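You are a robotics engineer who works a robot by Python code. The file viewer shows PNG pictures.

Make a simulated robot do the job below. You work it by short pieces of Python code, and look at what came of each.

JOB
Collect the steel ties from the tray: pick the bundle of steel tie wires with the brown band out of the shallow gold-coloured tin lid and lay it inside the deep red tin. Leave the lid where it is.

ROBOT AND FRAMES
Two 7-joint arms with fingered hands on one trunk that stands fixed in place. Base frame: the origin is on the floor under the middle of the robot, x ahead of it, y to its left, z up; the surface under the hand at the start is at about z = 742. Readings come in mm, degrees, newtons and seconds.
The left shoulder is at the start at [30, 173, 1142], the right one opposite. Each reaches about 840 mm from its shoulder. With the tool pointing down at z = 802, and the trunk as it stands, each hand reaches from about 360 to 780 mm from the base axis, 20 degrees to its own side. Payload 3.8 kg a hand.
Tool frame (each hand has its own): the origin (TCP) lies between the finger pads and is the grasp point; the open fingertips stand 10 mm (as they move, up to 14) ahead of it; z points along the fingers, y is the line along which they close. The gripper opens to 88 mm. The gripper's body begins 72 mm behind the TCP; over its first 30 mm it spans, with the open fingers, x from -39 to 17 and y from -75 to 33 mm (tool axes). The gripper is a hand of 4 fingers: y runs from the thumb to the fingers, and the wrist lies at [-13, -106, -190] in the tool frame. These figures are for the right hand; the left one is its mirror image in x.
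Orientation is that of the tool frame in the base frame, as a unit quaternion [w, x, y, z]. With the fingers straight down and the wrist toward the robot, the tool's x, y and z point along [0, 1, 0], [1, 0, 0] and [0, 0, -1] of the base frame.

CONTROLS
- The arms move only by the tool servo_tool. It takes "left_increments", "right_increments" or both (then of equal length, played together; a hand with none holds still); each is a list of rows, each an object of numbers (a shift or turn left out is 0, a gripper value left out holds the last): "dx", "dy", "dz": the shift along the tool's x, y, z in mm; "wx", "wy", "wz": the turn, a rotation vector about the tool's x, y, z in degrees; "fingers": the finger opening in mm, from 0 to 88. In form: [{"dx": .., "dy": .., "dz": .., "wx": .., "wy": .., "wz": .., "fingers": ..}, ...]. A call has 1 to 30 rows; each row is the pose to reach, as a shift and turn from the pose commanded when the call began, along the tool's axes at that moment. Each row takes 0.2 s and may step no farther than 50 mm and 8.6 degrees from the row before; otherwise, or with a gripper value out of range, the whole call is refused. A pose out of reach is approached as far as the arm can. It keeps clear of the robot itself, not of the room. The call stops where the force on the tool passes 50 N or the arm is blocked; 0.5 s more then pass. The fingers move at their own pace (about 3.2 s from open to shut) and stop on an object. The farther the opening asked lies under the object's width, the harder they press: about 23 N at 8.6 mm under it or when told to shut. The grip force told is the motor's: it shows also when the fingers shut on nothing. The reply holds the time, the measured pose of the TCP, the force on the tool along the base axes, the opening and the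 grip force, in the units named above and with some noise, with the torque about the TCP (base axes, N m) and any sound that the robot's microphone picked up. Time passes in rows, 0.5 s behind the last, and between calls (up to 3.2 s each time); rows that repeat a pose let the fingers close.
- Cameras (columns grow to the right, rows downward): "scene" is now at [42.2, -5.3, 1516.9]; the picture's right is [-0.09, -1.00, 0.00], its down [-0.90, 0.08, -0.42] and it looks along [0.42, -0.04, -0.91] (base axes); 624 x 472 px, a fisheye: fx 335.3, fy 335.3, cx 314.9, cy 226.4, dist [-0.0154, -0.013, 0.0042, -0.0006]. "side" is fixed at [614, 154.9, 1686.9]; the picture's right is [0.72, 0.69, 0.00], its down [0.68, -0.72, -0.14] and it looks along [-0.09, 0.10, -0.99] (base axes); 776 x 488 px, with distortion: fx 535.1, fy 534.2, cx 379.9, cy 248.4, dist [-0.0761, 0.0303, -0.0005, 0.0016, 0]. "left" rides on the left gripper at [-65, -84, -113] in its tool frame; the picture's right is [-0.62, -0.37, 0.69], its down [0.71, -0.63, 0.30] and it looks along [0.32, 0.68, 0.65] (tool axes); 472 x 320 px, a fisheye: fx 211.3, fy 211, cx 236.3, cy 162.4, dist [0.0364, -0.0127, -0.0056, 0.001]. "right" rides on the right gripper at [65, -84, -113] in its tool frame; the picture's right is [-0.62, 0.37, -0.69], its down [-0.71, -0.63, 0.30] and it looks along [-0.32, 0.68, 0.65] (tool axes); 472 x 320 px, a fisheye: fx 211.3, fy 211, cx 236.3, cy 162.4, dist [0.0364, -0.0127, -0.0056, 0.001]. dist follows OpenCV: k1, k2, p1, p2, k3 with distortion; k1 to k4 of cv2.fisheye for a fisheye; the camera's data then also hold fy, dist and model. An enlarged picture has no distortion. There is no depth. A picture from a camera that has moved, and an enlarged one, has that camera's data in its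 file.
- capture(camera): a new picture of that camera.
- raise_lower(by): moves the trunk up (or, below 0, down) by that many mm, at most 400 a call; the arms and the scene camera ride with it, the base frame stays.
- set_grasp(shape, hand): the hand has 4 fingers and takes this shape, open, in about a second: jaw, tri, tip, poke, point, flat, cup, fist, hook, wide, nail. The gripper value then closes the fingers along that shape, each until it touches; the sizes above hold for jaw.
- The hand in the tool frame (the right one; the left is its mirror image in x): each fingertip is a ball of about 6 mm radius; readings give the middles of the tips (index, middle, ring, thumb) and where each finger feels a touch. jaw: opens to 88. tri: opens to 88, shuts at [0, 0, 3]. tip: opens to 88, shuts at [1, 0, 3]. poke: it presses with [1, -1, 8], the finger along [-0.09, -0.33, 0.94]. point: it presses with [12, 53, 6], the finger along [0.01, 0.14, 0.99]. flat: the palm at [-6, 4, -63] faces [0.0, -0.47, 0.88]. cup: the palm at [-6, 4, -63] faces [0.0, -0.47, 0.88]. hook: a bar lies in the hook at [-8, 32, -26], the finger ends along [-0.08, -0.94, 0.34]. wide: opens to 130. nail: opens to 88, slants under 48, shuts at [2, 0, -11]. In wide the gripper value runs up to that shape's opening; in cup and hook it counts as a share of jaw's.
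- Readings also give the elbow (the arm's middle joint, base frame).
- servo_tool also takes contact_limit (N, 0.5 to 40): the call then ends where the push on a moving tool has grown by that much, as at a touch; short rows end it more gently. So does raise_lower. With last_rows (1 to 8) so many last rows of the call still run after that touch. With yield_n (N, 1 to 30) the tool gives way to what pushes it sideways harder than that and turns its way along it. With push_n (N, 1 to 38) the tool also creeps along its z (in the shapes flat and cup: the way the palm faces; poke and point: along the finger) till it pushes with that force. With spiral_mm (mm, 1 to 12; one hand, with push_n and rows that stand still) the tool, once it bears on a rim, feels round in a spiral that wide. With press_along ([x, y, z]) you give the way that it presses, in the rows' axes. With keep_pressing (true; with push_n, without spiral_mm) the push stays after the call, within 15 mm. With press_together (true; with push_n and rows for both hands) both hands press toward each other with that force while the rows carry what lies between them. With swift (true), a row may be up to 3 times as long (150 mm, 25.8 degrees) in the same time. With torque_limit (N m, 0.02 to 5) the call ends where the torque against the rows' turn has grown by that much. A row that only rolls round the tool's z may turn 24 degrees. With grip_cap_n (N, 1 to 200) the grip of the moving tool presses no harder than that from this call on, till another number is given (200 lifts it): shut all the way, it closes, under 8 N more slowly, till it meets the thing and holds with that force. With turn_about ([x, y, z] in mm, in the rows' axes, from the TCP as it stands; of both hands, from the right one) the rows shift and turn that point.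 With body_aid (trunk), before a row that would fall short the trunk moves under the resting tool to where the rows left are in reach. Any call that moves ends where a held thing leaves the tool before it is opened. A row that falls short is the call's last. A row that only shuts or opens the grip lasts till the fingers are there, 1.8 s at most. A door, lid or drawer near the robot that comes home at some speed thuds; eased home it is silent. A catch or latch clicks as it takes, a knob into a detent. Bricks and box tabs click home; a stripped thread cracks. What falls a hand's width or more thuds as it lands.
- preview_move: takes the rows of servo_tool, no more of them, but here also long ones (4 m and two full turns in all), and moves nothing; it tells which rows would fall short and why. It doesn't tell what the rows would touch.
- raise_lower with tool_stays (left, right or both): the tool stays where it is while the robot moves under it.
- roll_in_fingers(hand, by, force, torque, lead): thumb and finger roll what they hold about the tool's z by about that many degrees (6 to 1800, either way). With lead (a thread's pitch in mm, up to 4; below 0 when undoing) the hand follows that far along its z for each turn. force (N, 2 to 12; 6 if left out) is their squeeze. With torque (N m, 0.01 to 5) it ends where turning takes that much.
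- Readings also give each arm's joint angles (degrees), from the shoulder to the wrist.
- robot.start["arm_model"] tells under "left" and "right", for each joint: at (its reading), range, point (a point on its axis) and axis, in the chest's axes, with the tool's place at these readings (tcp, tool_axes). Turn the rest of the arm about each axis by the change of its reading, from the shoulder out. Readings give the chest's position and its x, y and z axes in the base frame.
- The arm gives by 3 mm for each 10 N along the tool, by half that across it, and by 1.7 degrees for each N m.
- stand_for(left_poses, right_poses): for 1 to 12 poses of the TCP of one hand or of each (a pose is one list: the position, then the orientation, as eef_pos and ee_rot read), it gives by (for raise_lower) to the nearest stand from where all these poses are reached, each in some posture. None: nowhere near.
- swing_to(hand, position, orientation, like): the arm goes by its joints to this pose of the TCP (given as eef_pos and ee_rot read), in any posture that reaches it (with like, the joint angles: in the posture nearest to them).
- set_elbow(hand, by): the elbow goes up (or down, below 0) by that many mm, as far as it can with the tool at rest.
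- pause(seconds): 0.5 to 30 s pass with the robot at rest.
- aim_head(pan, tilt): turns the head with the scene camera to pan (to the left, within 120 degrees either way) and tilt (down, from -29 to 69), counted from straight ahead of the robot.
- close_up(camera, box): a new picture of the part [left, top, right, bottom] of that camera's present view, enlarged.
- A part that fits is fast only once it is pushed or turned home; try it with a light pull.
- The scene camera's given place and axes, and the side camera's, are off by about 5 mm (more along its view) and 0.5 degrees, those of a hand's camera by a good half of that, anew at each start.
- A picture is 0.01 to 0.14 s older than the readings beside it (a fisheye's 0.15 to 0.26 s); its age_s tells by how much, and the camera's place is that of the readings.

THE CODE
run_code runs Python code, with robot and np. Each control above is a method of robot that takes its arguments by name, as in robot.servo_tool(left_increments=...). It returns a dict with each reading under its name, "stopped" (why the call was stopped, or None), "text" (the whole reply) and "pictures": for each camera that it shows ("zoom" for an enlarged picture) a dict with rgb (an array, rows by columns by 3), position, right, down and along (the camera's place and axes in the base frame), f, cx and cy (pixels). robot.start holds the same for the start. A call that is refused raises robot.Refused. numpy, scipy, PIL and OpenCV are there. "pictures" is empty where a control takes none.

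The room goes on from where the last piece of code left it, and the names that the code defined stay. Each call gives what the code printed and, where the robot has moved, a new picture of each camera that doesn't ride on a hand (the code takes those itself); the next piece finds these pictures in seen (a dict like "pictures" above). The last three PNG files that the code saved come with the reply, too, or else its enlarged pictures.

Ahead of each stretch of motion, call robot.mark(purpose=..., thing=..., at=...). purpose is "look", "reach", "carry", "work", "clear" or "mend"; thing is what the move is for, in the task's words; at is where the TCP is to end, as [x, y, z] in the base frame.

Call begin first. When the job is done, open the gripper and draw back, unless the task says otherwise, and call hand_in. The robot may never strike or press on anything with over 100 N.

Request:
begin()

```text
The code runs in /workdir/runs/start0.
t: 0.0
left_eef_pos: [454.4, 381.3, 1121.4]
left_ee_rot: [0.0, 0.708, 0.707, -0.001]
left_wrist_force: [0.3, 0.5, 0.3]
left_ft_torque: [0.03, 0.01, -0.02]
left_finger_gap: 87.8
left_grasp_force: 0.0
left_shape: jaw
left_fingertips: [[-4.6, 48.9, 1.9], [9.5, 49.6, 2.8], [22.9, 50.1, 0.5], [0.2, -50.4, 0.4]]
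left_joint angles: [23.9, 5.1, -1.3, 107.6, 1.3, 25.9, -32.9]
left_elbow: [88.7, 306.4, 1432.2]
right_eef_pos: [591.8, -36.2, 1030.7]
right_ee_rot: [0.0, 0.708, 0.706, 0.0]
right_wrist_force: [0.5, -1.0, -0.6]
right_ft_torque: [0.0, -0.03, 0.0]
right_finger_gap: 87.9
right_grasp_force: 0.0
right_shape: jaw
right_fingertips: [[5.1, 48.5, 2.0], [-8.7, 50.1, 2.4], [-22.7, 50.2, 0.1], [-0.1, -50.2, 1.0]]
right_joint angles: [-39.3, 46.5, -32.0, 92.5, -22.4, 16.5, 35.4]
right_elbow: [237.8, -104.0, 1379.0]
trunk travel left (down, up): [-148.0, 442.0]
chest position: [0.0, 0.3, 1140.9]
chest axes: [[1.0, -0.0002, -0.0003], [0.0002, 1.0, -0.0001], [0.0003, 0.0001, 1.0]]
head pan, tilt: [-5.1, 65.1]
at 0 s; pictures: scene, side
```

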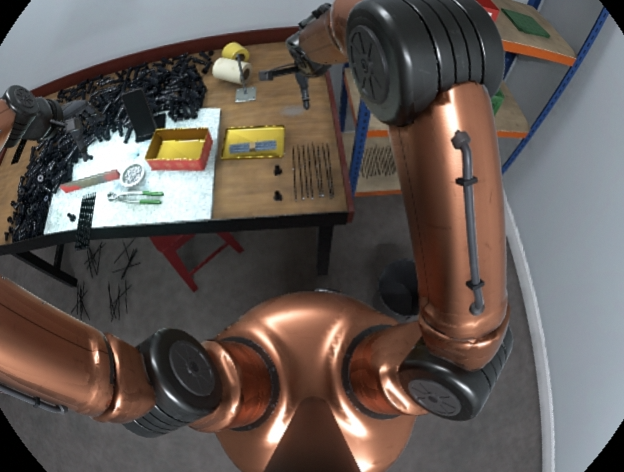

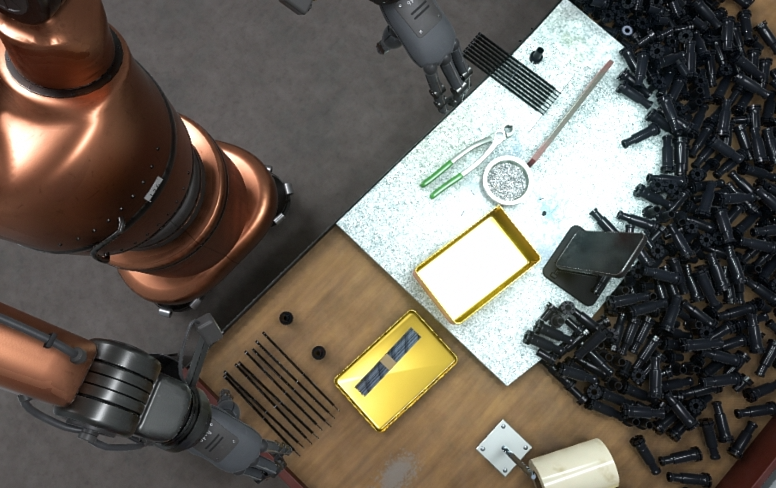

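```python
from PIL import Image
import cv2
print(robot.start.keys())
for k,v in robot.start['pictures'].items():
    print(k,{a:b for a,b in v.items() if a!='rgb'})
z1=robot.close_up(camera='side',box=[320,295,480,445])
z2=robot.close_up(camera='scene',box=[205,110,305,180])
z3=robot.close_up(camera='scene',box=[130,110,230,185])
for i,z in enumerate([z1,z2,z3]):
    p=z['pictures']['zoom']
    print({a:b for a,b in p.items() if a!='rgb'},p['rgb'].shape)
    Image.fromarray(p['rgb']).save(f'z{i}.png')
print(robot.start['arm_model'])
```

```text
dict_keys(['stopped', 'text', 't', 'left_eef_pos', 'left_ee_rot', 'left_wrist_force', 'left_ft_torque', 'left_finger_gap', 'left_grasp_force', 'left_shape', 'left_fingertips', 'left_joint angles', 'left_elbow', 'right_eef_pos', 'right_ee_rot', 'right_wrist_force', 'right_ft_torque', 'right_finger_gap', 'right_grasp_force', 'right_shape', 'right_fingertips', 'right_joint angles', 'right_elbow', 'trunk travel left (down, up)', 'chest position', 'chest axes', 'head pan, tilt', 'pictures', 'arm_model'])
scene {'position': array([  42.2,   -5.3, 1516.9]), 'right': array([-8.830e-02, -9.961e-01,  1.000e-04]), 'down': array([-0.9038,  0.08  , -0.4203]), 'along': array([ 0.4187, -0.0372, -0.9074]), 'f': 335.3, 'cx': 314.9, 'cy': 226.4, 'fy': 335.3, 'dist': array([-0.0154, -0.013 ,  0.0042, -0.0006]), 'model': 'fisheye', 'age_s': 0.194}
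right {'position': array([ 510.1,   29.8, 1142.1]), 'right': array([ 0.3691, -0.6205,  0.692 ]), 'down': array([-0.6313, -0.7138, -0.3034]), 'along': array([ 0.6821, -0.3249, -0.6551]), 'f': 211.3, 'cx': 236.3, 'cy': 162.4, 'fy': 211.0, 'dist': array([ 0.0364, -0.0127, -0.0056,  0.001 ]), 'model': 'fisheye', 'age_s': 0.18}
left {'position': array([ 371.6,  316.8, 1234.1]), 'right': array([-0.3684, -0.6189, -0.6937]), 'down': array([-0.6287,  0.7155, -0.3046]), 'along': array([ 0.685 ,  0.3239, -0.6526]), 'f': 211.3, 'cx': 236.3, 'cy': 162.4, 'fy': 211.0, 'dist': array([ 0.0364, -0.0127, -0.0056,  0.001 ]), 'model': 'fisheye', 'age_s': 0.217}
side {'position': array([ 614. ,  154.9, 1686.9]), 'right': array([0.7245, 0.6893, 0.    ]), 'down': array([ 0.6829, -0.7178, -0.1355]), 'along': array([-0.0934,  0.0981, -0.9908]), 'f': 535.1, 'cx': 379.9, 'cy': 248.4, 'fy': 534.2, 'dist': array([-0.0761,  0.0303, -0.0005,  0.0016,  0.    ]), 'model': 'radial', 'age_s': 0.026}
{'position': array([ 614. ,  154.9, 1686.9]), 'right': array([0.7245, 0.6893, 0.    ]), 'down': array([ 0.6829, -0.7178, -0.1355]), 'along': array([-0.0934,  0.0981, -0.9908]), 'f': 1708.7, 'cx': 323.4, 'cy': -149.4, 'age_s': 0.026} (487, 776, 3)
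{'position': array([  42.2,   -5.3, 1516.9]), 'right': array([-8.830e-02, -9.961e-01,  1.000e-04]), 'down': array([-0.9038,  0.08  , -0.4203]), 'along': array([ 0.4187, -0.0372, -0.9074]), 'f': 1908.0, 'cx': 681.0, 'cy': 805.4, 'age_s': 0.194} (624, 624, 3)
{'position': array([  42.2,   -5.3, 1516.9]), 'right': array([-8.830e-02, -9.961e-01,  1.000e-04]), 'down': array([-0.9038,  0.08  , -0.4203]), 'along': array([ 0.4187, -0.0372, -0.9074]), 'f': 1588.9, 'cx': 1037.7, 'cy': 739.2, 'age_s': 0.194} (624, 624, 3)
{'left': {'at': [23.91, 5.07, -1.3, 107.62, 1.33, 25.92, -32.92], 'range': [[-129.0, 129.0], [-84.0, 118.0], [-147.0, 147.0], [2.0, 147.0], [-164.0, 164.0], [-115.0, 115.0], [-172.0, 172.0]], 'point': [[29.7, 119.1, -148.3], [29.7, 173.3, 0.3], [37.5, 209.6, 89.6], [87.7, 307.3, 289.9], [179.6, 346.6, 271.4], [348.4, 394.7, 170.7], [390.6, 394.7, 114.8]], 'axis': [[-0.0002, 0.3428, 0.9394], [-0.4052, 0.8588, -0.3135], [-0.0806, -0.3751, -0.9235], [-0.4258, 0.8506, -0.3084], [-0.8345, -0.2375, 0.4972], [-0.4338, 0.8395, -0.3271], [-0.6021, 0.0, 0.7985]], 'slides': [False, False, False, False, False, False, False], 'tcp': [454.4, 382.1, -19.0], 'tool_axes': [[0.0002, 1.0, 0.0001], [1.0, -0.0002, 0.0003], [0.0003, 0.0001, -1.0]]}, 'right': {'at': [-39.28, 46.52, -31.99, 92.47, -22.38, 16.52, 35.39], 'range': [[-129.0, 129.0], [-84.0, 118.0], [-147.0, 147.0], [2.0, 147.0], [-164.0, 164.0], [-115.0, 115.0], [-172.0, 172.0]], 'point': [[29.7, -119.3, -148.3], [29.7, -173.6, 0.3], [84.0, -154.7, 78.0], [238.6, -104.4, 238.5], [332.4, -81.5, 206.5], [486.6, -48.2, 79.8], [528.8, -48.3, 23.9]], 'axis': [[0.0002, 0.343, -0.9393], [-0.6333, 0.7271, 0.2653], [0.5614, 0.1955, 0.8041], [-0.2549, 0.9653, -0.0568], [0.7624, 0.1645, -0.6259], [-0.4622, 0.8153, -0.3487], [0.6021, -0.0002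, -0.7984]], 'slides': [False, False, False, False, False, False, False], 'tcp': [592.6, -35.7, -109.9], 'tool_axes': [[0.0003, 1.0, 0.0], [1.0, -0.0003, 0.0003], [0.0003, 0.0, -1.0]]}}
at 0 s; pictures: z0.png, z1.png, z2.png
```

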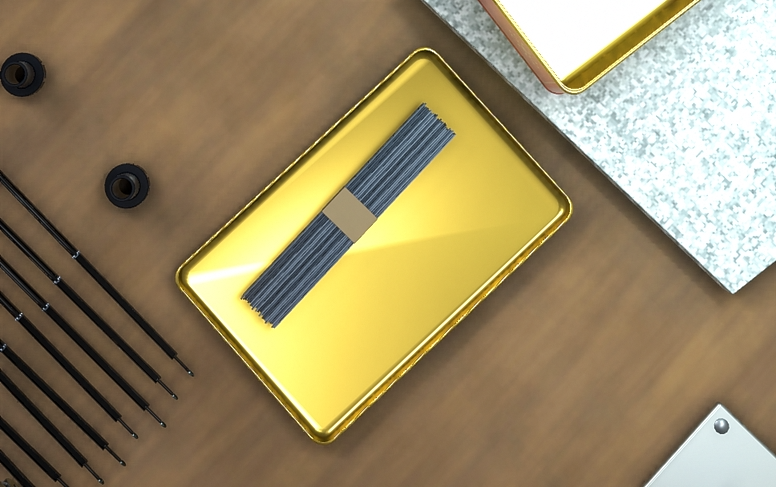

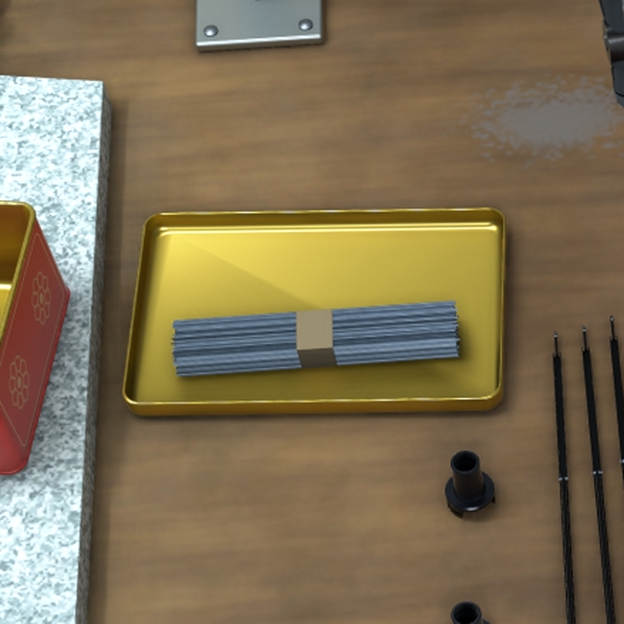

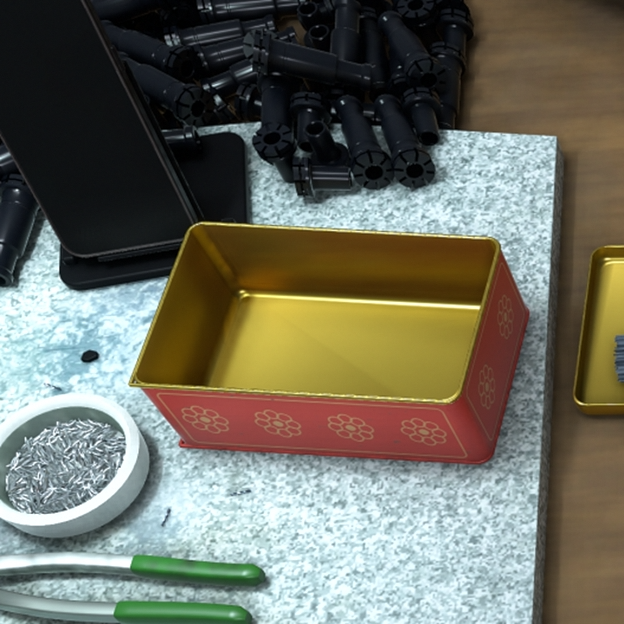

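```python
def ray(p,u,v):
    x=(u-p['cx'])/p['f']; y=(v-p['cy'])/p.get('fy',p['f'])
    if 'dist' in p:
        K=np.array([[p['f'],0,p['cx']],[0,p['fy'],p['cy']],[0,0,1.]])
        pt=np.array([[[u,v]]],float)
        if p['model']=='fisheye': x,y=cv2.fisheye.undistortPoints(pt,K,np.array(p['dist']))[0,0]
        else: x,y=cv2.undistortPoints(pt,K,np.array(p['dist']))[0,0]
    d=x*p['right']+y*p['down']+p['along']
    return np.array(p['position']),d/np.linalg.norm(d)
def onz(p,u,v,z):
    o,d=ray(p,u,v); return o+d*(z-o[2])/d[2]
def tri(*obs):
    A=np.zeros((3,3));b=np.zeros(3);R=[]
    for p,u,v in obs:
        o,d=ray(p,u,v);M=np.eye(3)-np.outer(d,d);A+=M;b+=M@o;R.append((o,M))
    x=np.linalg.solve(A,b)
    return x.round(1),[round(float(np.linalg.norm(M@(x-o))),1) for o,M in R]
S=z1['pictures']['zoom'];C=z2['pictures']['zoom'];C3=z3['pictures']['zoom']
print('band top',tri((S,349,215),(C,315,329)))
for a,b in [((346,188),(297,349)),((377,218),(297,311)),((353,242),(332,310)),((322,212),(333,347))]:
    print(' band corner',tri((S,*a),(C,*b)))
print('end L',tri((S,439,119),(C,174,340)))
print('end R',tri((S,258,313),(C,458,322)))
for a,b in [((424,48),(127,400)),((572,210),(151,215)),((324,442),(502,211)),((177,277),(499,396))]:
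    print(' lid',tri((S,*a),(C,*b)))
z4=robot.close_up(camera='side',box=[400,195,555,335]);S4=z4['pictures']['zoom']
Image.fromarray(S4['rgb']).save('z0.png')
z5=robot.close_up(camera='side',box=[350,320,430,400]);S5=z5['pictures']['zoom']
Image.fromarray(S5['rgb']).save('z1.png')
z6=robot.close_up(camera='scene',box=[224,128,282,166]);C6=z6['pictures']['zoom']
Image.fromarray(C6['rgb']).save('z2.png')
```

```text
band top (array([670.5, 117.9, 755.9]), [3.9, 3.9])
 band corner (array([659.7, 127.1, 755. ]), [3.9, 3.9])
 band corner (array([682.5, 126.9, 755.9]), [3.8, 3.8])
 band corner (array([681.8, 109.3, 755.9]), [4.1, 4.1])
 band corner (array([659. , 109.2, 755.5]), [4.0, 4.0])
end L (array([670.8, 188. , 754.5]), [3.8, 3.8])
end R (array([670.9,  47.3, 753.3]), [3.8, 3.8])
 lid (array([639. , 210.7, 751.1]), [4.1, 4.1])
 lid (array([755.8, 202.4, 750.8]), [4.1, 4.1])
 lid (array([742.4,  22.6, 750.9]), [3.1, 3.1])
 lid (array([626.9,  29.8, 749. ]), [3.2, 3.2])
at 0 s; pictures: z0.png, z1.png, z2.png
```

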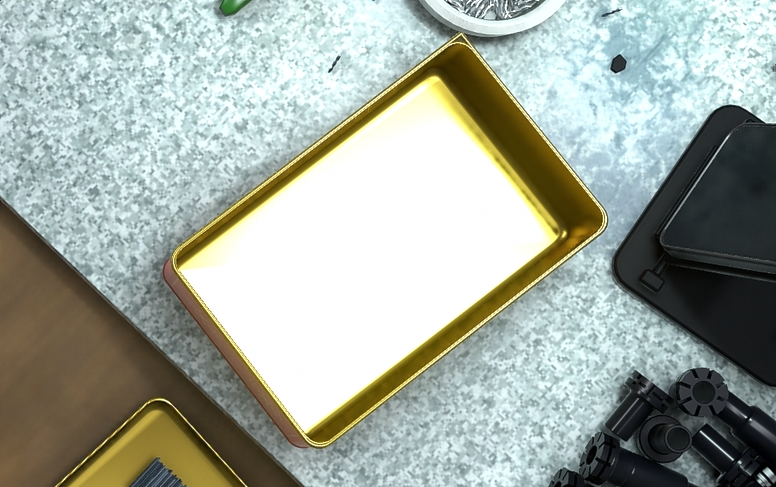

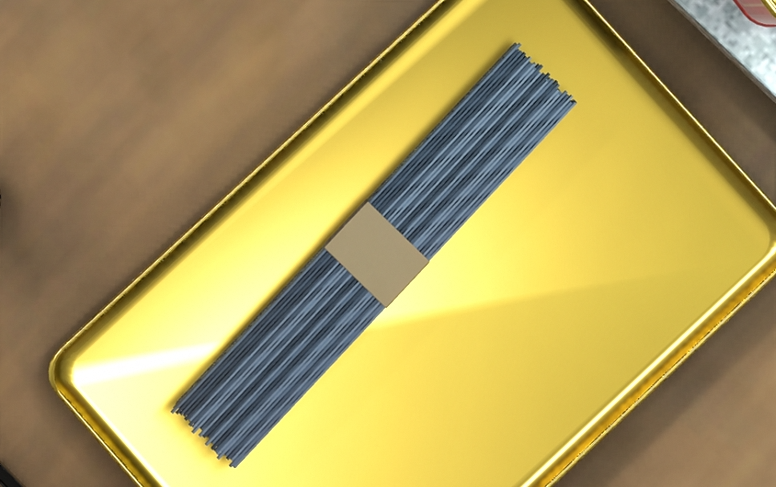

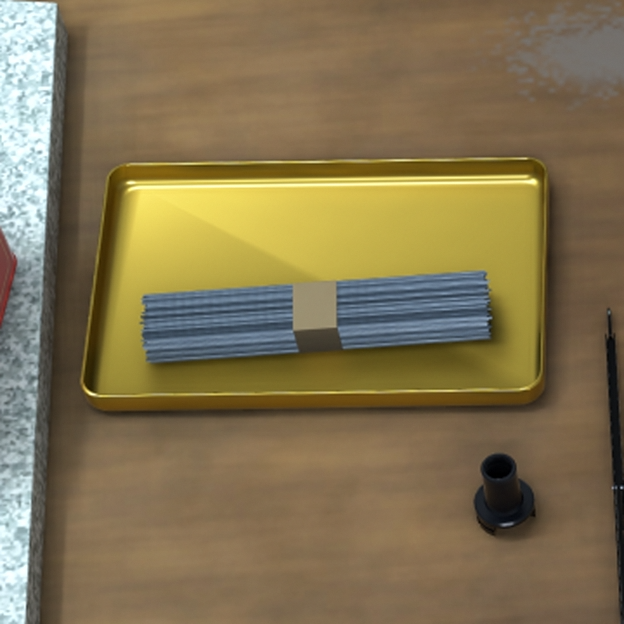

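```python
for a,b in [((463,34),(130,384)),((607,222),(191,224)),((319,448),(498,238)),((172,259),(461,402))]:
    print(' tin rim',tri((S4,*a),(C3,*b)))
print('floor far-left', tri((S4,561,236),(C3,241,294)))
print('bottom near-right', tri((S4,163,270),(C3,489,461)))
print('bottom far-right', tri((S4,298,447),(C3,529,311)))
print('slab corner', tri((S,733,293),(C3,557,137)))
for a,b in [((368,201),(294,330)),((429,260),(293,283)),((386,308),(336,280)),((324,248),(337,327))]:
    print(' band corner',tri((S5,*a),(C6,*b)))
# band height
x,_=tri((S5,368,201),(C6,294,330))
p0=onz(C6,294,330,755.5)
for z in range(734,748,2): print(z,onz(C6,300,352,z)-p0)
r=robot.capture(camera='right');R0=r['pictures']['right'];Image.fromarray(R0['rgb']).resize((944,640)).save('z0.png')
r=robot.capture(camera='left');L0=r['pictures']['left'];Image.fromarray(L0['rgb']).resize((944,640)).save('z1.png')
```

```text
tin rim (array([624.6, 436.8, 811.5]), [3.3, 3.3])
 tin rim (array([735.1, 416.6, 813.3]), [4.6, 4.6])
 tin rim (array([707.9, 241.6, 814.7]), [3.2, 3.2])
 tin rim (array([597.6, 258.3, 810.1]), [1.9, 1.9])
floor far-left (array([730.4, 411.6, 759. ]), [5.1, 5.1])
bottom near-right (array([596.8, 258.5, 756.6]), [3.2, 3.2])
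bottom far-right (array([706.4, 241. , 754.1]), [3.7, 3.7])
slab corner (array([846.6, 229.2, 754.2]), [4.0, 4.0])
 band corner (array([658.8, 127. , 755.7]), [3.7, 3.7])
 band corner (array([682.6, 127.1, 756. ]), [3.8, 3.8])
 band corner (array([682.9, 109.3, 755.8]), [4.1, 4.1])
 band corner (array([658.7, 109.2, 756. ]), [4.1, 4.1])
734 [  5.81744406   1.40320985 -21.5       ]
736 [  4.22984326   1.05256672 -19.5       ]
738 [  2.64224245   0.70192358 -17.5       ]
740 [  1.05464164   0.35128044 -15.5       ]
742 [-5.32959162e-01  6.37308936e-04 -1.35000000e+01]
744 [ -2.12055997  -0.35000583 -11.5       ]
746 [-3.70816077 -0.70064896 -9.5       ]
at 0 s; pictures: z0.png, z1.png
```

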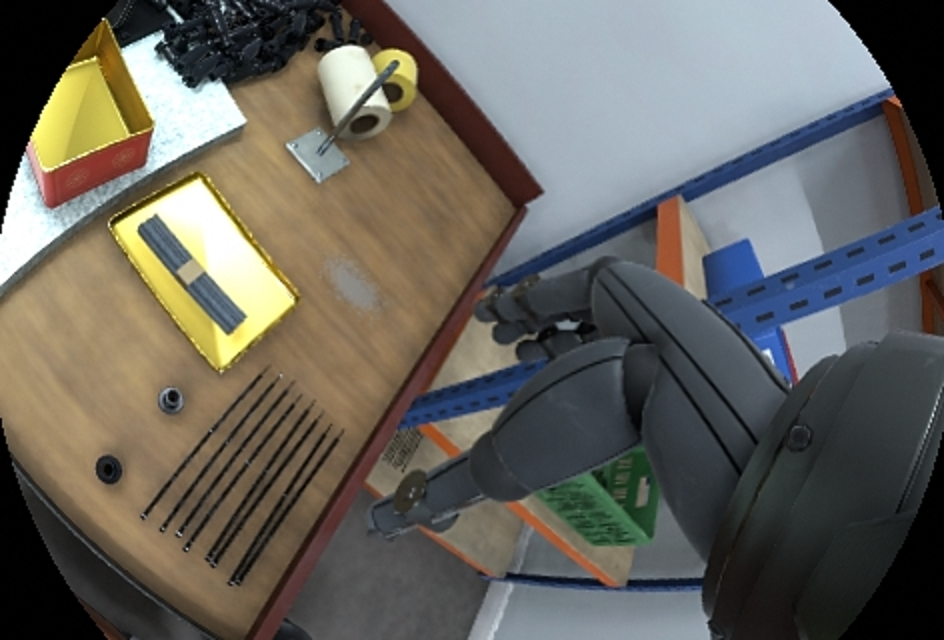

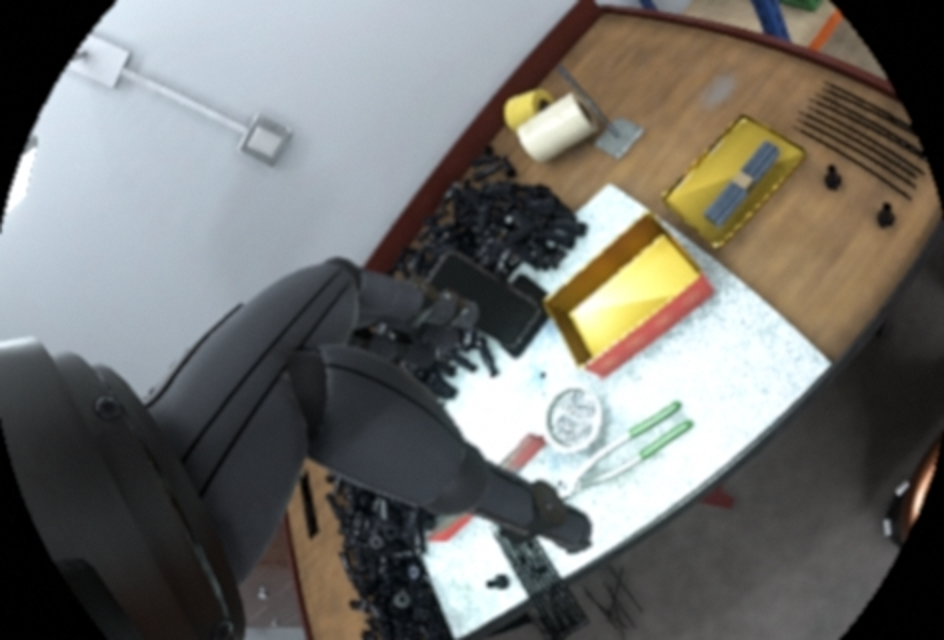

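```python
zr=robot.close_up(camera='right',box=[45,80,160,190]);ZR=zr['pictures']['zoom'];Image.fromarray(ZR['rgb']).resize((ZR['rgb'].shape[1]*2,ZR['rgb'].shape[0]*2),Image.BICUBIC).save('z0.png')
zl=robot.close_up(camera='left',box=[325,52,410,128]);ZL=zl['pictures']['zoom'];Image.fromarray(ZL['rgb']).resize((ZL['rgb'].shape[1]*2,ZL['rgb'].shape[0]*2),Image.BICUBIC).save('z1.png')
print(ZR['rgb'].shape,ZL['rgb'].shape)
from scipy.spatial.transform import Rotation as Rot
def q2R(q): return Rot.from_quat([q[1],q[2],q[3],q[0]])
def R2q(R):
    q=R.as_quat(); return [float(q[3]),float(q[0]),float(q[1]),float(q[2])]
Rdown=Rot.from_matrix(np.array([[0,1,0],[1,0,0],[0,0,-1]]).T)
def Ryaw(a): return Rot.from_euler('z',a,degrees=True)*Rdown
poses=[[670,116,752]+R2q(Ryaw(0)),[670,116,850]+R2q(Ryaw(0)),[666,336,850]+R2q(Ryaw(-8.7)),[666,336,765]+R2q(Ryaw(-8.7))]
print(robot.stand_for(left_poses=poses)['text'])
st=robot.start
def row(p0,R0,p,R,f=None):
    d=R0.inv().apply(np.array(p,float)-np.array(p0,float)); w=(R0.inv()*R).as_rotvec(degrees=True)
    r=dict(dx=float(d[0]),dy=float(d[1]),dz=float(d[2]),wx=float(w[0]),wy=float(w[1]),wz=float(w[2]))
    if f is not None: r['fingers']=float(f)
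    return r
p0=st['left_eef_pos'];Rs=q2R(st['left_ee_rot'])
print(robot.preview_move(left_increments=[row(p0,Rs,p[:3],q2R(p[3:])) for p in [poses[1],poses[0],poses[1],poses[2],poses[3]]])['text'])
```

```text
(472, 472, 3) (472, 472, 3)
by: -100.0
every row is in reach
left fingertips at the last pose, as now bent (base frame): [[715.0, 325.0, 764.0], [718.0, 339.0, 763.0], [720.0, 353.0, 766.0], [617.0, 345.0, 765.0]]
at 0 s; pictures: scene, side, z0.png, z1.png
```

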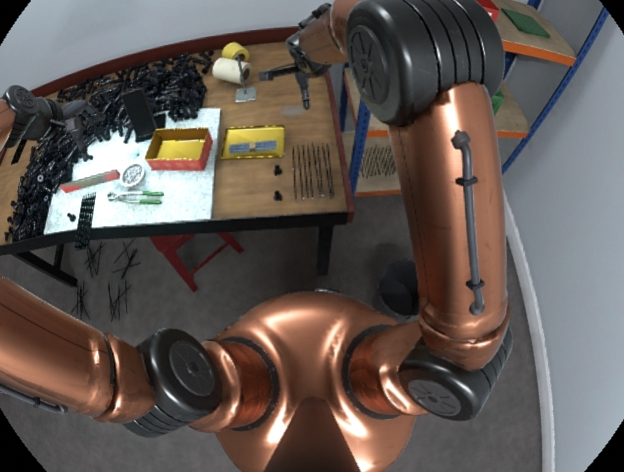

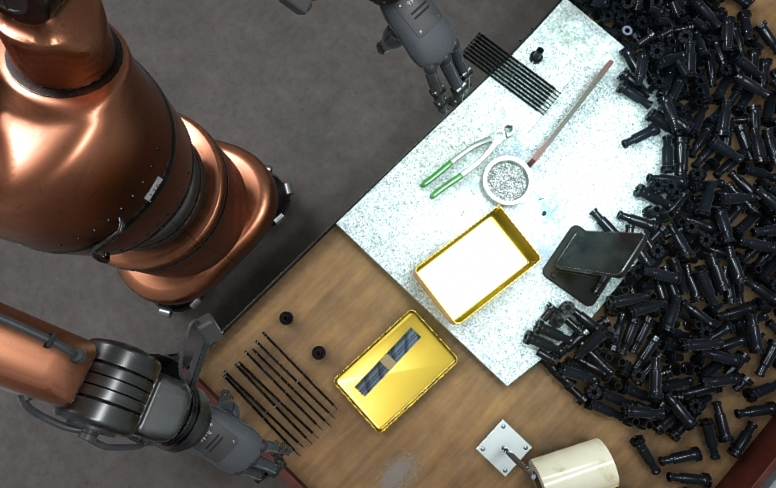

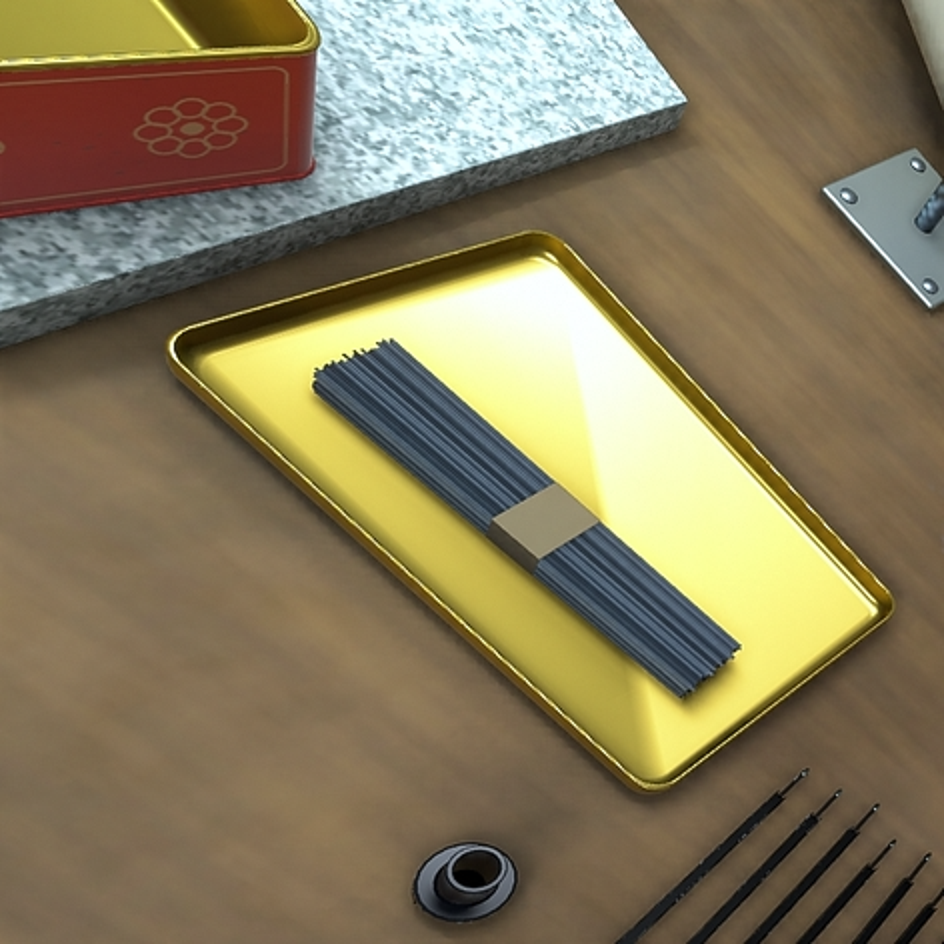

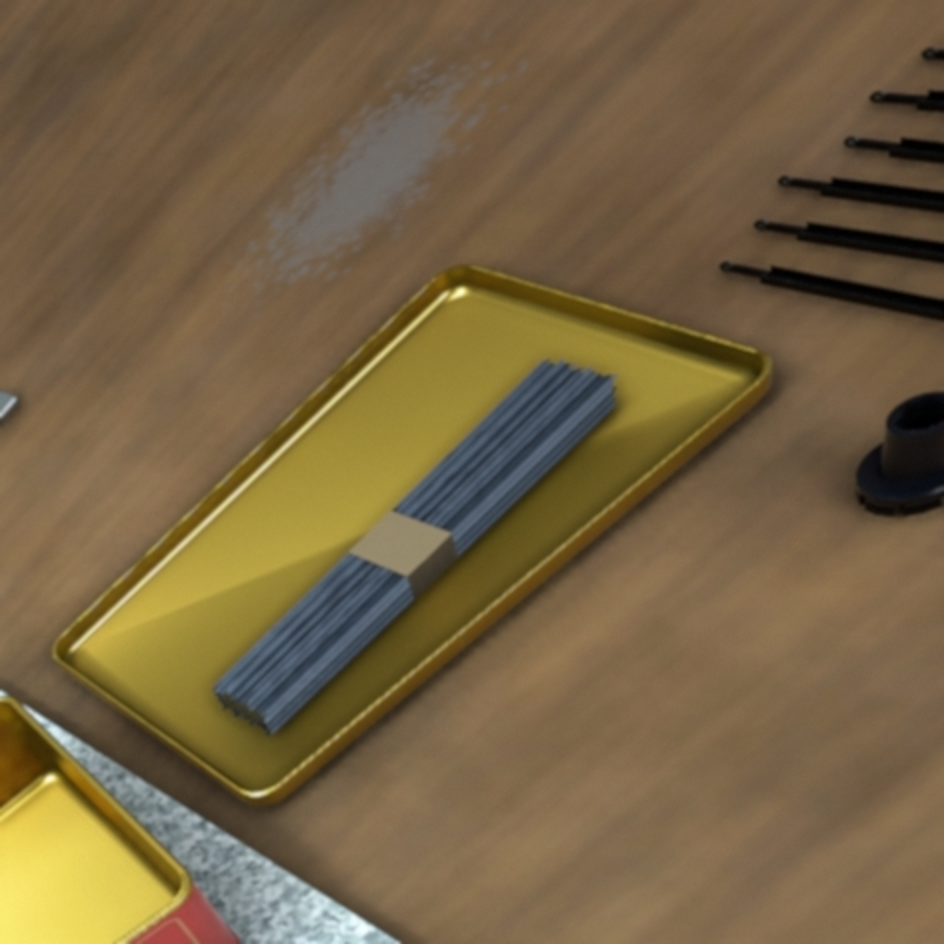

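```python
h=lambda u,v:(u/2-0.25,v/2-0.25)
obs={'nl':[(S5,368,201),(C6,294,330),(ZR,*h(493,518)),(ZL,*h(408,577))],
'fl':[(S5,429,260),(C6,293,283),(ZR,*h(554,484)),(ZL,*h(349,551))],
'fr':[(S5,386,308),(C6,336,280),(ZR,*h(600,521)),(ZL,*h(393,511))],
'nr':[(S5,324,248),(C6,337,327),(ZR,*h(539,560)),(ZL,*h(452,534))]}
for k,o in obs.items():
    print(k,'all',tri(*o),'hands',tri(*o[2:]),'side+R',tri(o[0],o[2]))
    print('   on z=756:',[onz(*a,756).round(1)[:2].tolist() for a in o])
for dx in [0,10,20,30,40,60]:
    t=robot.preview_move(left_increments=[row(p0,Rs,[670+dx,116,850],Ryaw(0)),row(p0,Rs,[670+dx,116,750],Ryaw(0)),row(p0,Rs,[670+dx,116,850],Ryaw(0)),row(p0,Rs,[666+dx,338,850],Ryaw(-8.7)),row(p0,Rs,[666+dx,338,762],Ryaw(-8.7))])['text']
    print(dx,t[:400])
```

```text
nl all (array([659.4, 126.8, 757. ]), [3.3, 4.3, 2.9, 1.3]) hands (array([660.2, 126.5, 757.5]), [2.1, 2.1]) side+R (array([658.9, 124.3, 767.3]), [0.6, 0.6])
   on z=756: [[659.8, 123.4], [657.4, 130.5], [662.9, 127.6], [658.8, 125.7]]
fl all (array([682.6, 126.7, 757.9]), [3.4, 4.5, 1.6, 0.9]) hands (array([682.8, 126.4, 759. ]), [1.0, 1.0]) side+R (array([682.4, 124.6, 764. ]), [1.2, 1.2])
   on z=756: [[683.7, 123.4], [681.4, 130.8], [685.3, 127.5], [683.6, 125.1]]
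fr all (array([682.9, 109. , 757.6]), [3.8, 4.7, 2.5, 1.6]) hands (array([683. , 108.8, 758.7]), [2.0, 2.0]) side+R (array([682.5, 106.9, 766. ]), [1.3, 1.3])
   on z=756: [[684.0, 105.3], [681.4, 113.2], [686.3, 110.1], [682.5, 107.5]]
nr all (array([659.2, 109. , 757.2]), [3.7, 4.6, 2.5, 1.1]) hands (array([659.9, 108.7, 757.6]), [1.7, 1.7]) side+R (array([658.7, 106.7, 766.8]), [1.0, 1.0])
   on z=756: [[659.8, 105.3], [657.4, 113.1], [662.3, 109.7], [658.9, 107.9]]
0 every row is in reach
left fingertips at the last pose, as now bent (base frame): [[715.0, 327.0, 761.0], [718.0, 341.0, 760.0], [720.0, 355.0, 763.0], [617.0, 347.0, 762.0]]
10 every row is in reach
left fingertips at the last pose, as now bent (base frame): [[725.0, 327.0, 761.0], [728.0, 341.0, 760.0], [730.0, 355.0, 763.0], [627.0, 347.0, 762.0]]
20 every row is in reach
left fingertips at the last pose, as now bent (base frame): [[735.0, 327.0, 761.0], [738.0, 341.0, 760.0], [740.0, 355.0, 763.0], [637.0, 347.0, 762.0]]
30 every row is in reach
left fingertips at the last pose, as now bent (base frame): [[745.0, 327.0, 761.0], [748.0, 341.0, 760.0], [750.0, 355.0, 763.0], [647.0, 347.0, 762.0]]
40 left hand would fall short: row 5 (row 5: the arm is stretched; short by 32.0 mm and 0.0 degrees; the last pose is in reach with the trunk moved by -50.0 mm; with body_aid the robot looks for a place from which the rows are in reach)
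left fingertips at the last pose, as now bent (base frame): [[755.0, 327.0, 761.0], [758.0, 341.0, 760.0], [760.0, 355.0, 763.0], [657.0, 347.0, 762.0]]
60 left hand would fall short: row 2, 3, 4, 5 (row 2: the arm is stretched; short by 12.0 mm and 0.0 degrees; no clear posture reaches the last pose from here; with body_aid the robot looks for a place from which the rows are in reach)
left fingertips at the last pose, as now bent (base frame): [[775.0, 327.0, 761.0], [778.0, 341.0, 760.0], [780.0, 355.0, 763.0], [677.0, 347.0, 762.0]]
at 0 s; pictures: scene, side
```

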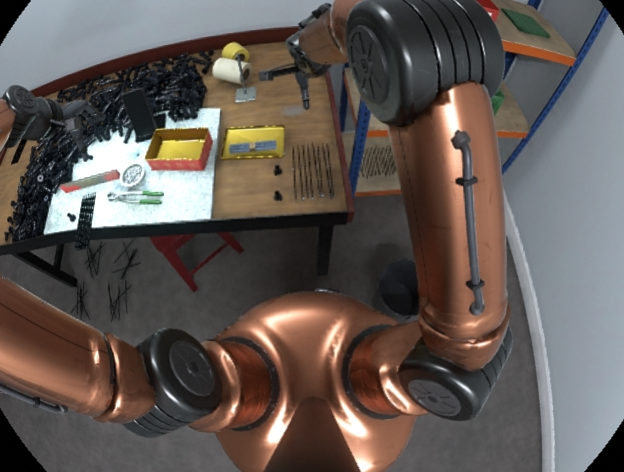

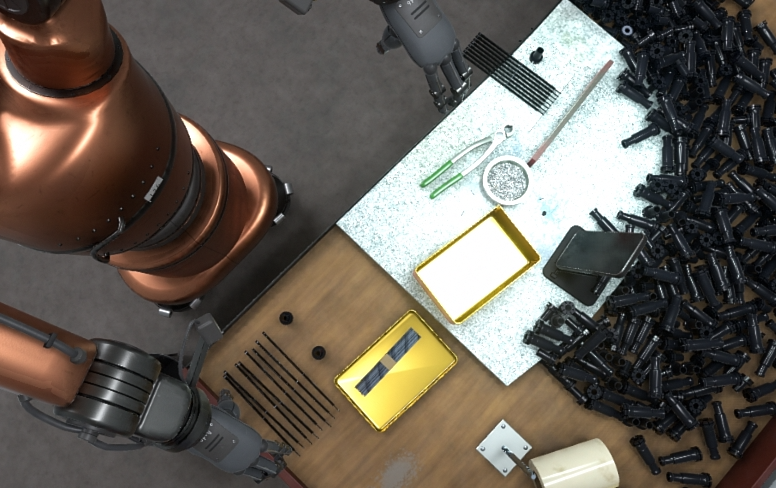

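```python
def bez(P,n=400):
    P=np.array(P,float);t=np.linspace(0,1,n)[:,None]
    from math import comb
    k=len(P)-1
    return sum(comb(k,i)*t**i*(1-t)**(k-i)*P[i] for i in range(k+1))
def sample(curve,n):
    s=np.r_[0,np.cumsum(np.linalg.norm(np.diff(curve,axis=0),axis=1))]
    u=0.5-0.5*np.cos(np.pi*np.arange(1,n+1)/n)
    return np.c_[[np.interp(u*s[-1],s,curve[:,i]) for i in range(3)]].T,u
pre=np.array([671,115.5,795.])
pts,u=sample(bez([p0,[560,260,1040],[671,115.5,900],pre]),18)
rows=[row(p0,Rs,p,Ryaw(0),40) for p in pts]
print(np.linalg.norm(np.diff(pts,axis=0),axis=1).max())
pv=robot.preview_move(left_increments=rows)['text'];print(pv)
if pv.startswith('every row'):
    robot.mark(purpose='reach',thing='bundle of steel tie wires with the brown band',at=pre.tolist())
    r=robot.servo_tool(left_increments=rows);print(r['text'])
    L1=robot.capture(camera='left')['pictures']['left'];Image.fromarray(L1['rgb']).resize((1416,960),Image.BICUBIC).save('z0.png')
```

```text
42.48361849734673
every row is in reach
left fingertips at the last pose, as now bent (base frame): [[721.0, 112.0, 794.0], [722.0, 126.0, 793.0], [722.0, 140.0, 796.0], [622.0, 117.0, 794.0]]
t: 4.0
left_eef_pos: [671.6, 117.1, 795.1]
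left_ee_rot: [0.0, 0.708, 0.707, -0.001]
left_wrist_force: [-0.4, -0.6, -0.1]
left_ft_torque: [0.03, 0.02, -0.01]
left_finger_gap: 39.7
left_grasp_force: 0.0
left_shape: jaw
left_fingertips: [[-4.8, 26.4, 3.2], [8.0, 26.1, 2.4], [23.2, 27.1, 0.2], [0.3, -25.7, 2.2]]
left_joint angles: [-11.5, 78.1, -24.2, 65.6, -10.2, 2.8, 16.9]
left_elbow: [349.6, 137.3, 1193.2]
right_eef_pos: [591.7, -36.1, 1030.7]
right_ee_rot: [0.0, 0.708, 0.706, 0.0]
right_wrist_force: [-0.7, 0.5, 0.1]
right_ft_torque: [0.03, 0.01, 0.0]
right_finger_gap: 87.8
right_grasp_force: 0.1
right_shape: jaw
right_fingertips: [[5.1, 48.5, 2.0], [-8.7, 50.1, 2.4], [-22.7, 50.2, 0.1], [-0.1, -50.2, 1.0]]
right_joint angles: [-39.3, 46.5, -32.0, 92.5, -22.4, 16.5, 35.4]
right_elbow: [237.8, -104.0, 1379.0]
left joints allow a turn about the tool's z of: [60.0, -60.0]
trunk travel left (down, up): [-148.0, 442.0]
chest position: [0.1, 0.2, 1141.0]
chest axes: [[1.0, 0.0, -0.0004], [0.0, 1.0, 0.0], [0.0004, 0.0, 1.0]]
head pan, tilt: [-5.1, 65.1]
at 4 s; pictures: scene, side, z0.png
```

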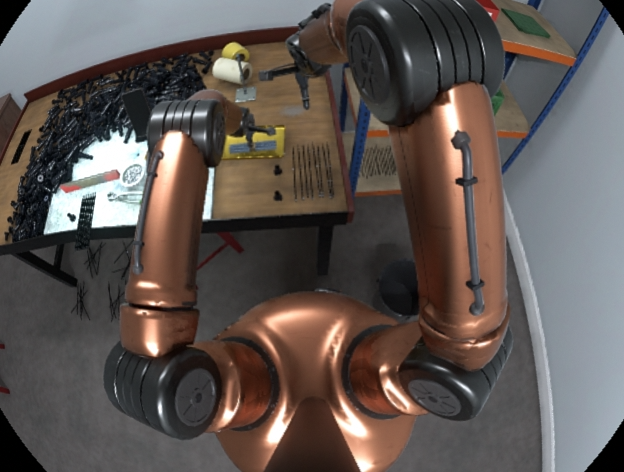

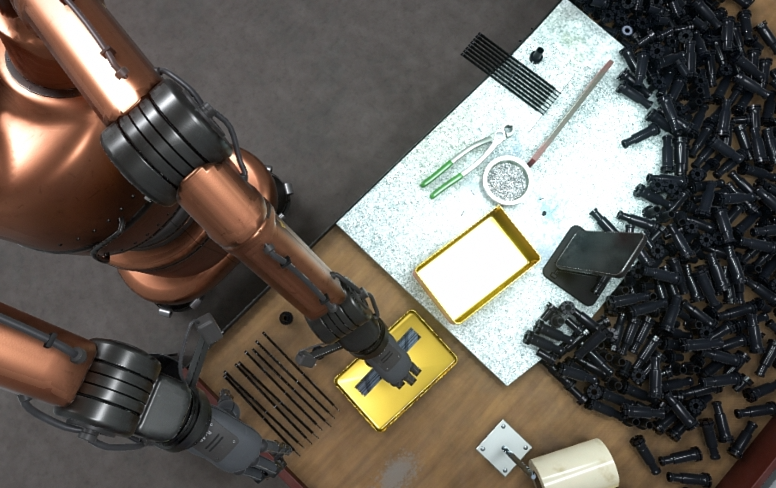

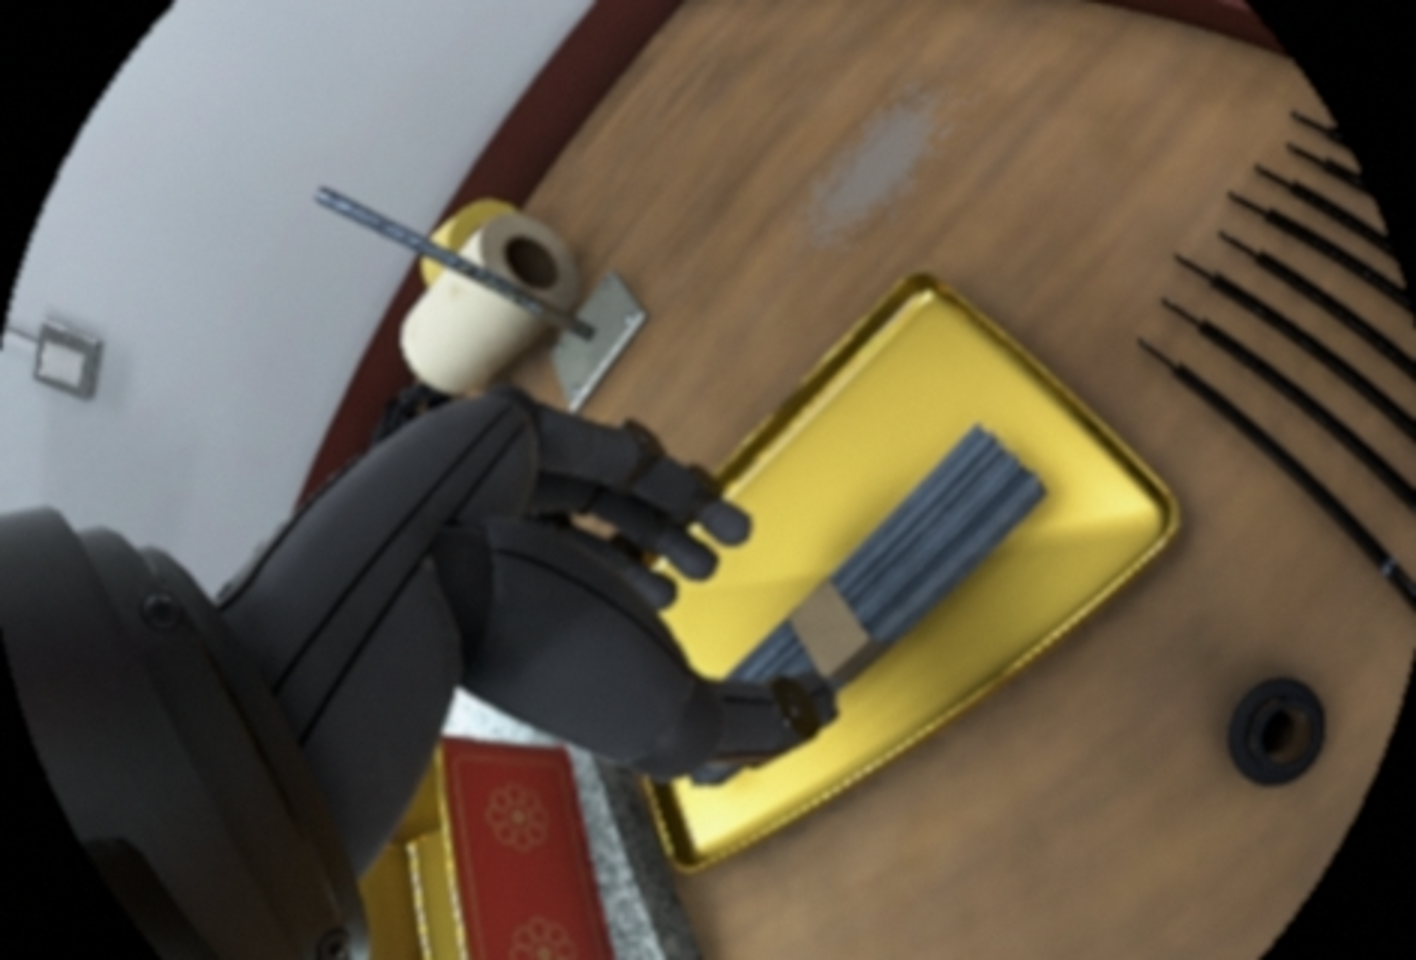

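```python
def proj(p,X):
    d=np.array(X,float)-p['position'];c=np.array([d@p['right'],d@p['down'],d@p['along']])
    if 'dist' in p:
        K=np.array([[p['f'],0,p['cx']],[0,p['fy'],p['cy']],[0,0,1.]])
        if p['model']=='fisheye': return cv2.fisheye.projectPoints(c.reshape(1,1,3),np.zeros(3),np.zeros(3),K,np.array(p['dist']))[0].ravel()
        return cv2.projectPoints(c.reshape(1,1,3),np.zeros(3),np.zeros(3),K,np.array(p['dist']))[0].ravel()
    return np.array([p['cx']+p['f']*c[0]/c[2],p['cy']+p['f']*c[1]/c[2]])
def show(p,name,pts=(),k=2):
    im=cv2.resize(np.ascontiguousarray(p['rgb']),None,fx=k,fy=k,interpolation=cv2.INTER_CUBIC)
    for X in pts:
        u,v=(proj(p,X)+0.5)*k-0.5; cv2.circle(im,(int(round(u)),int(round(v))),3,(255,0,0),-1)
    Image.fromarray(im).save(name)
def tips(r): return np.array(r['left_eef_pos'])+q2R(r['left_ee_rot']).apply(np.array(r['left_fingertips']))
band=[tri(*o)[0] for o in obs.values()]
print(tips(r))
A=robot.close_up(camera='left',box=[190,130,370,280])['pictures']['zoom'];show(A,'z0.png',list(tips(r))+band)
B=robot.close_up(camera='right',box=[45,80,160,190])['pictures']['zoom'];show(B,'z1.png',list(tips(r))+band)
D=robot.close_up(camera='scene',box=[220,115,290,170])['pictures']['zoom'];show(D,'z2.png',list(tips(r))+band,k=1.5)
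```

```text
[[697.98864145 112.25814902 791.86950757]
 [697.70785265 125.05967772 792.65182507]
 [698.73243127 140.26134027 794.828909  ]
 [645.89736334 117.43324277 792.93587943]]
at 4 s; pictures: z0.png, z1.png, z2.png
```

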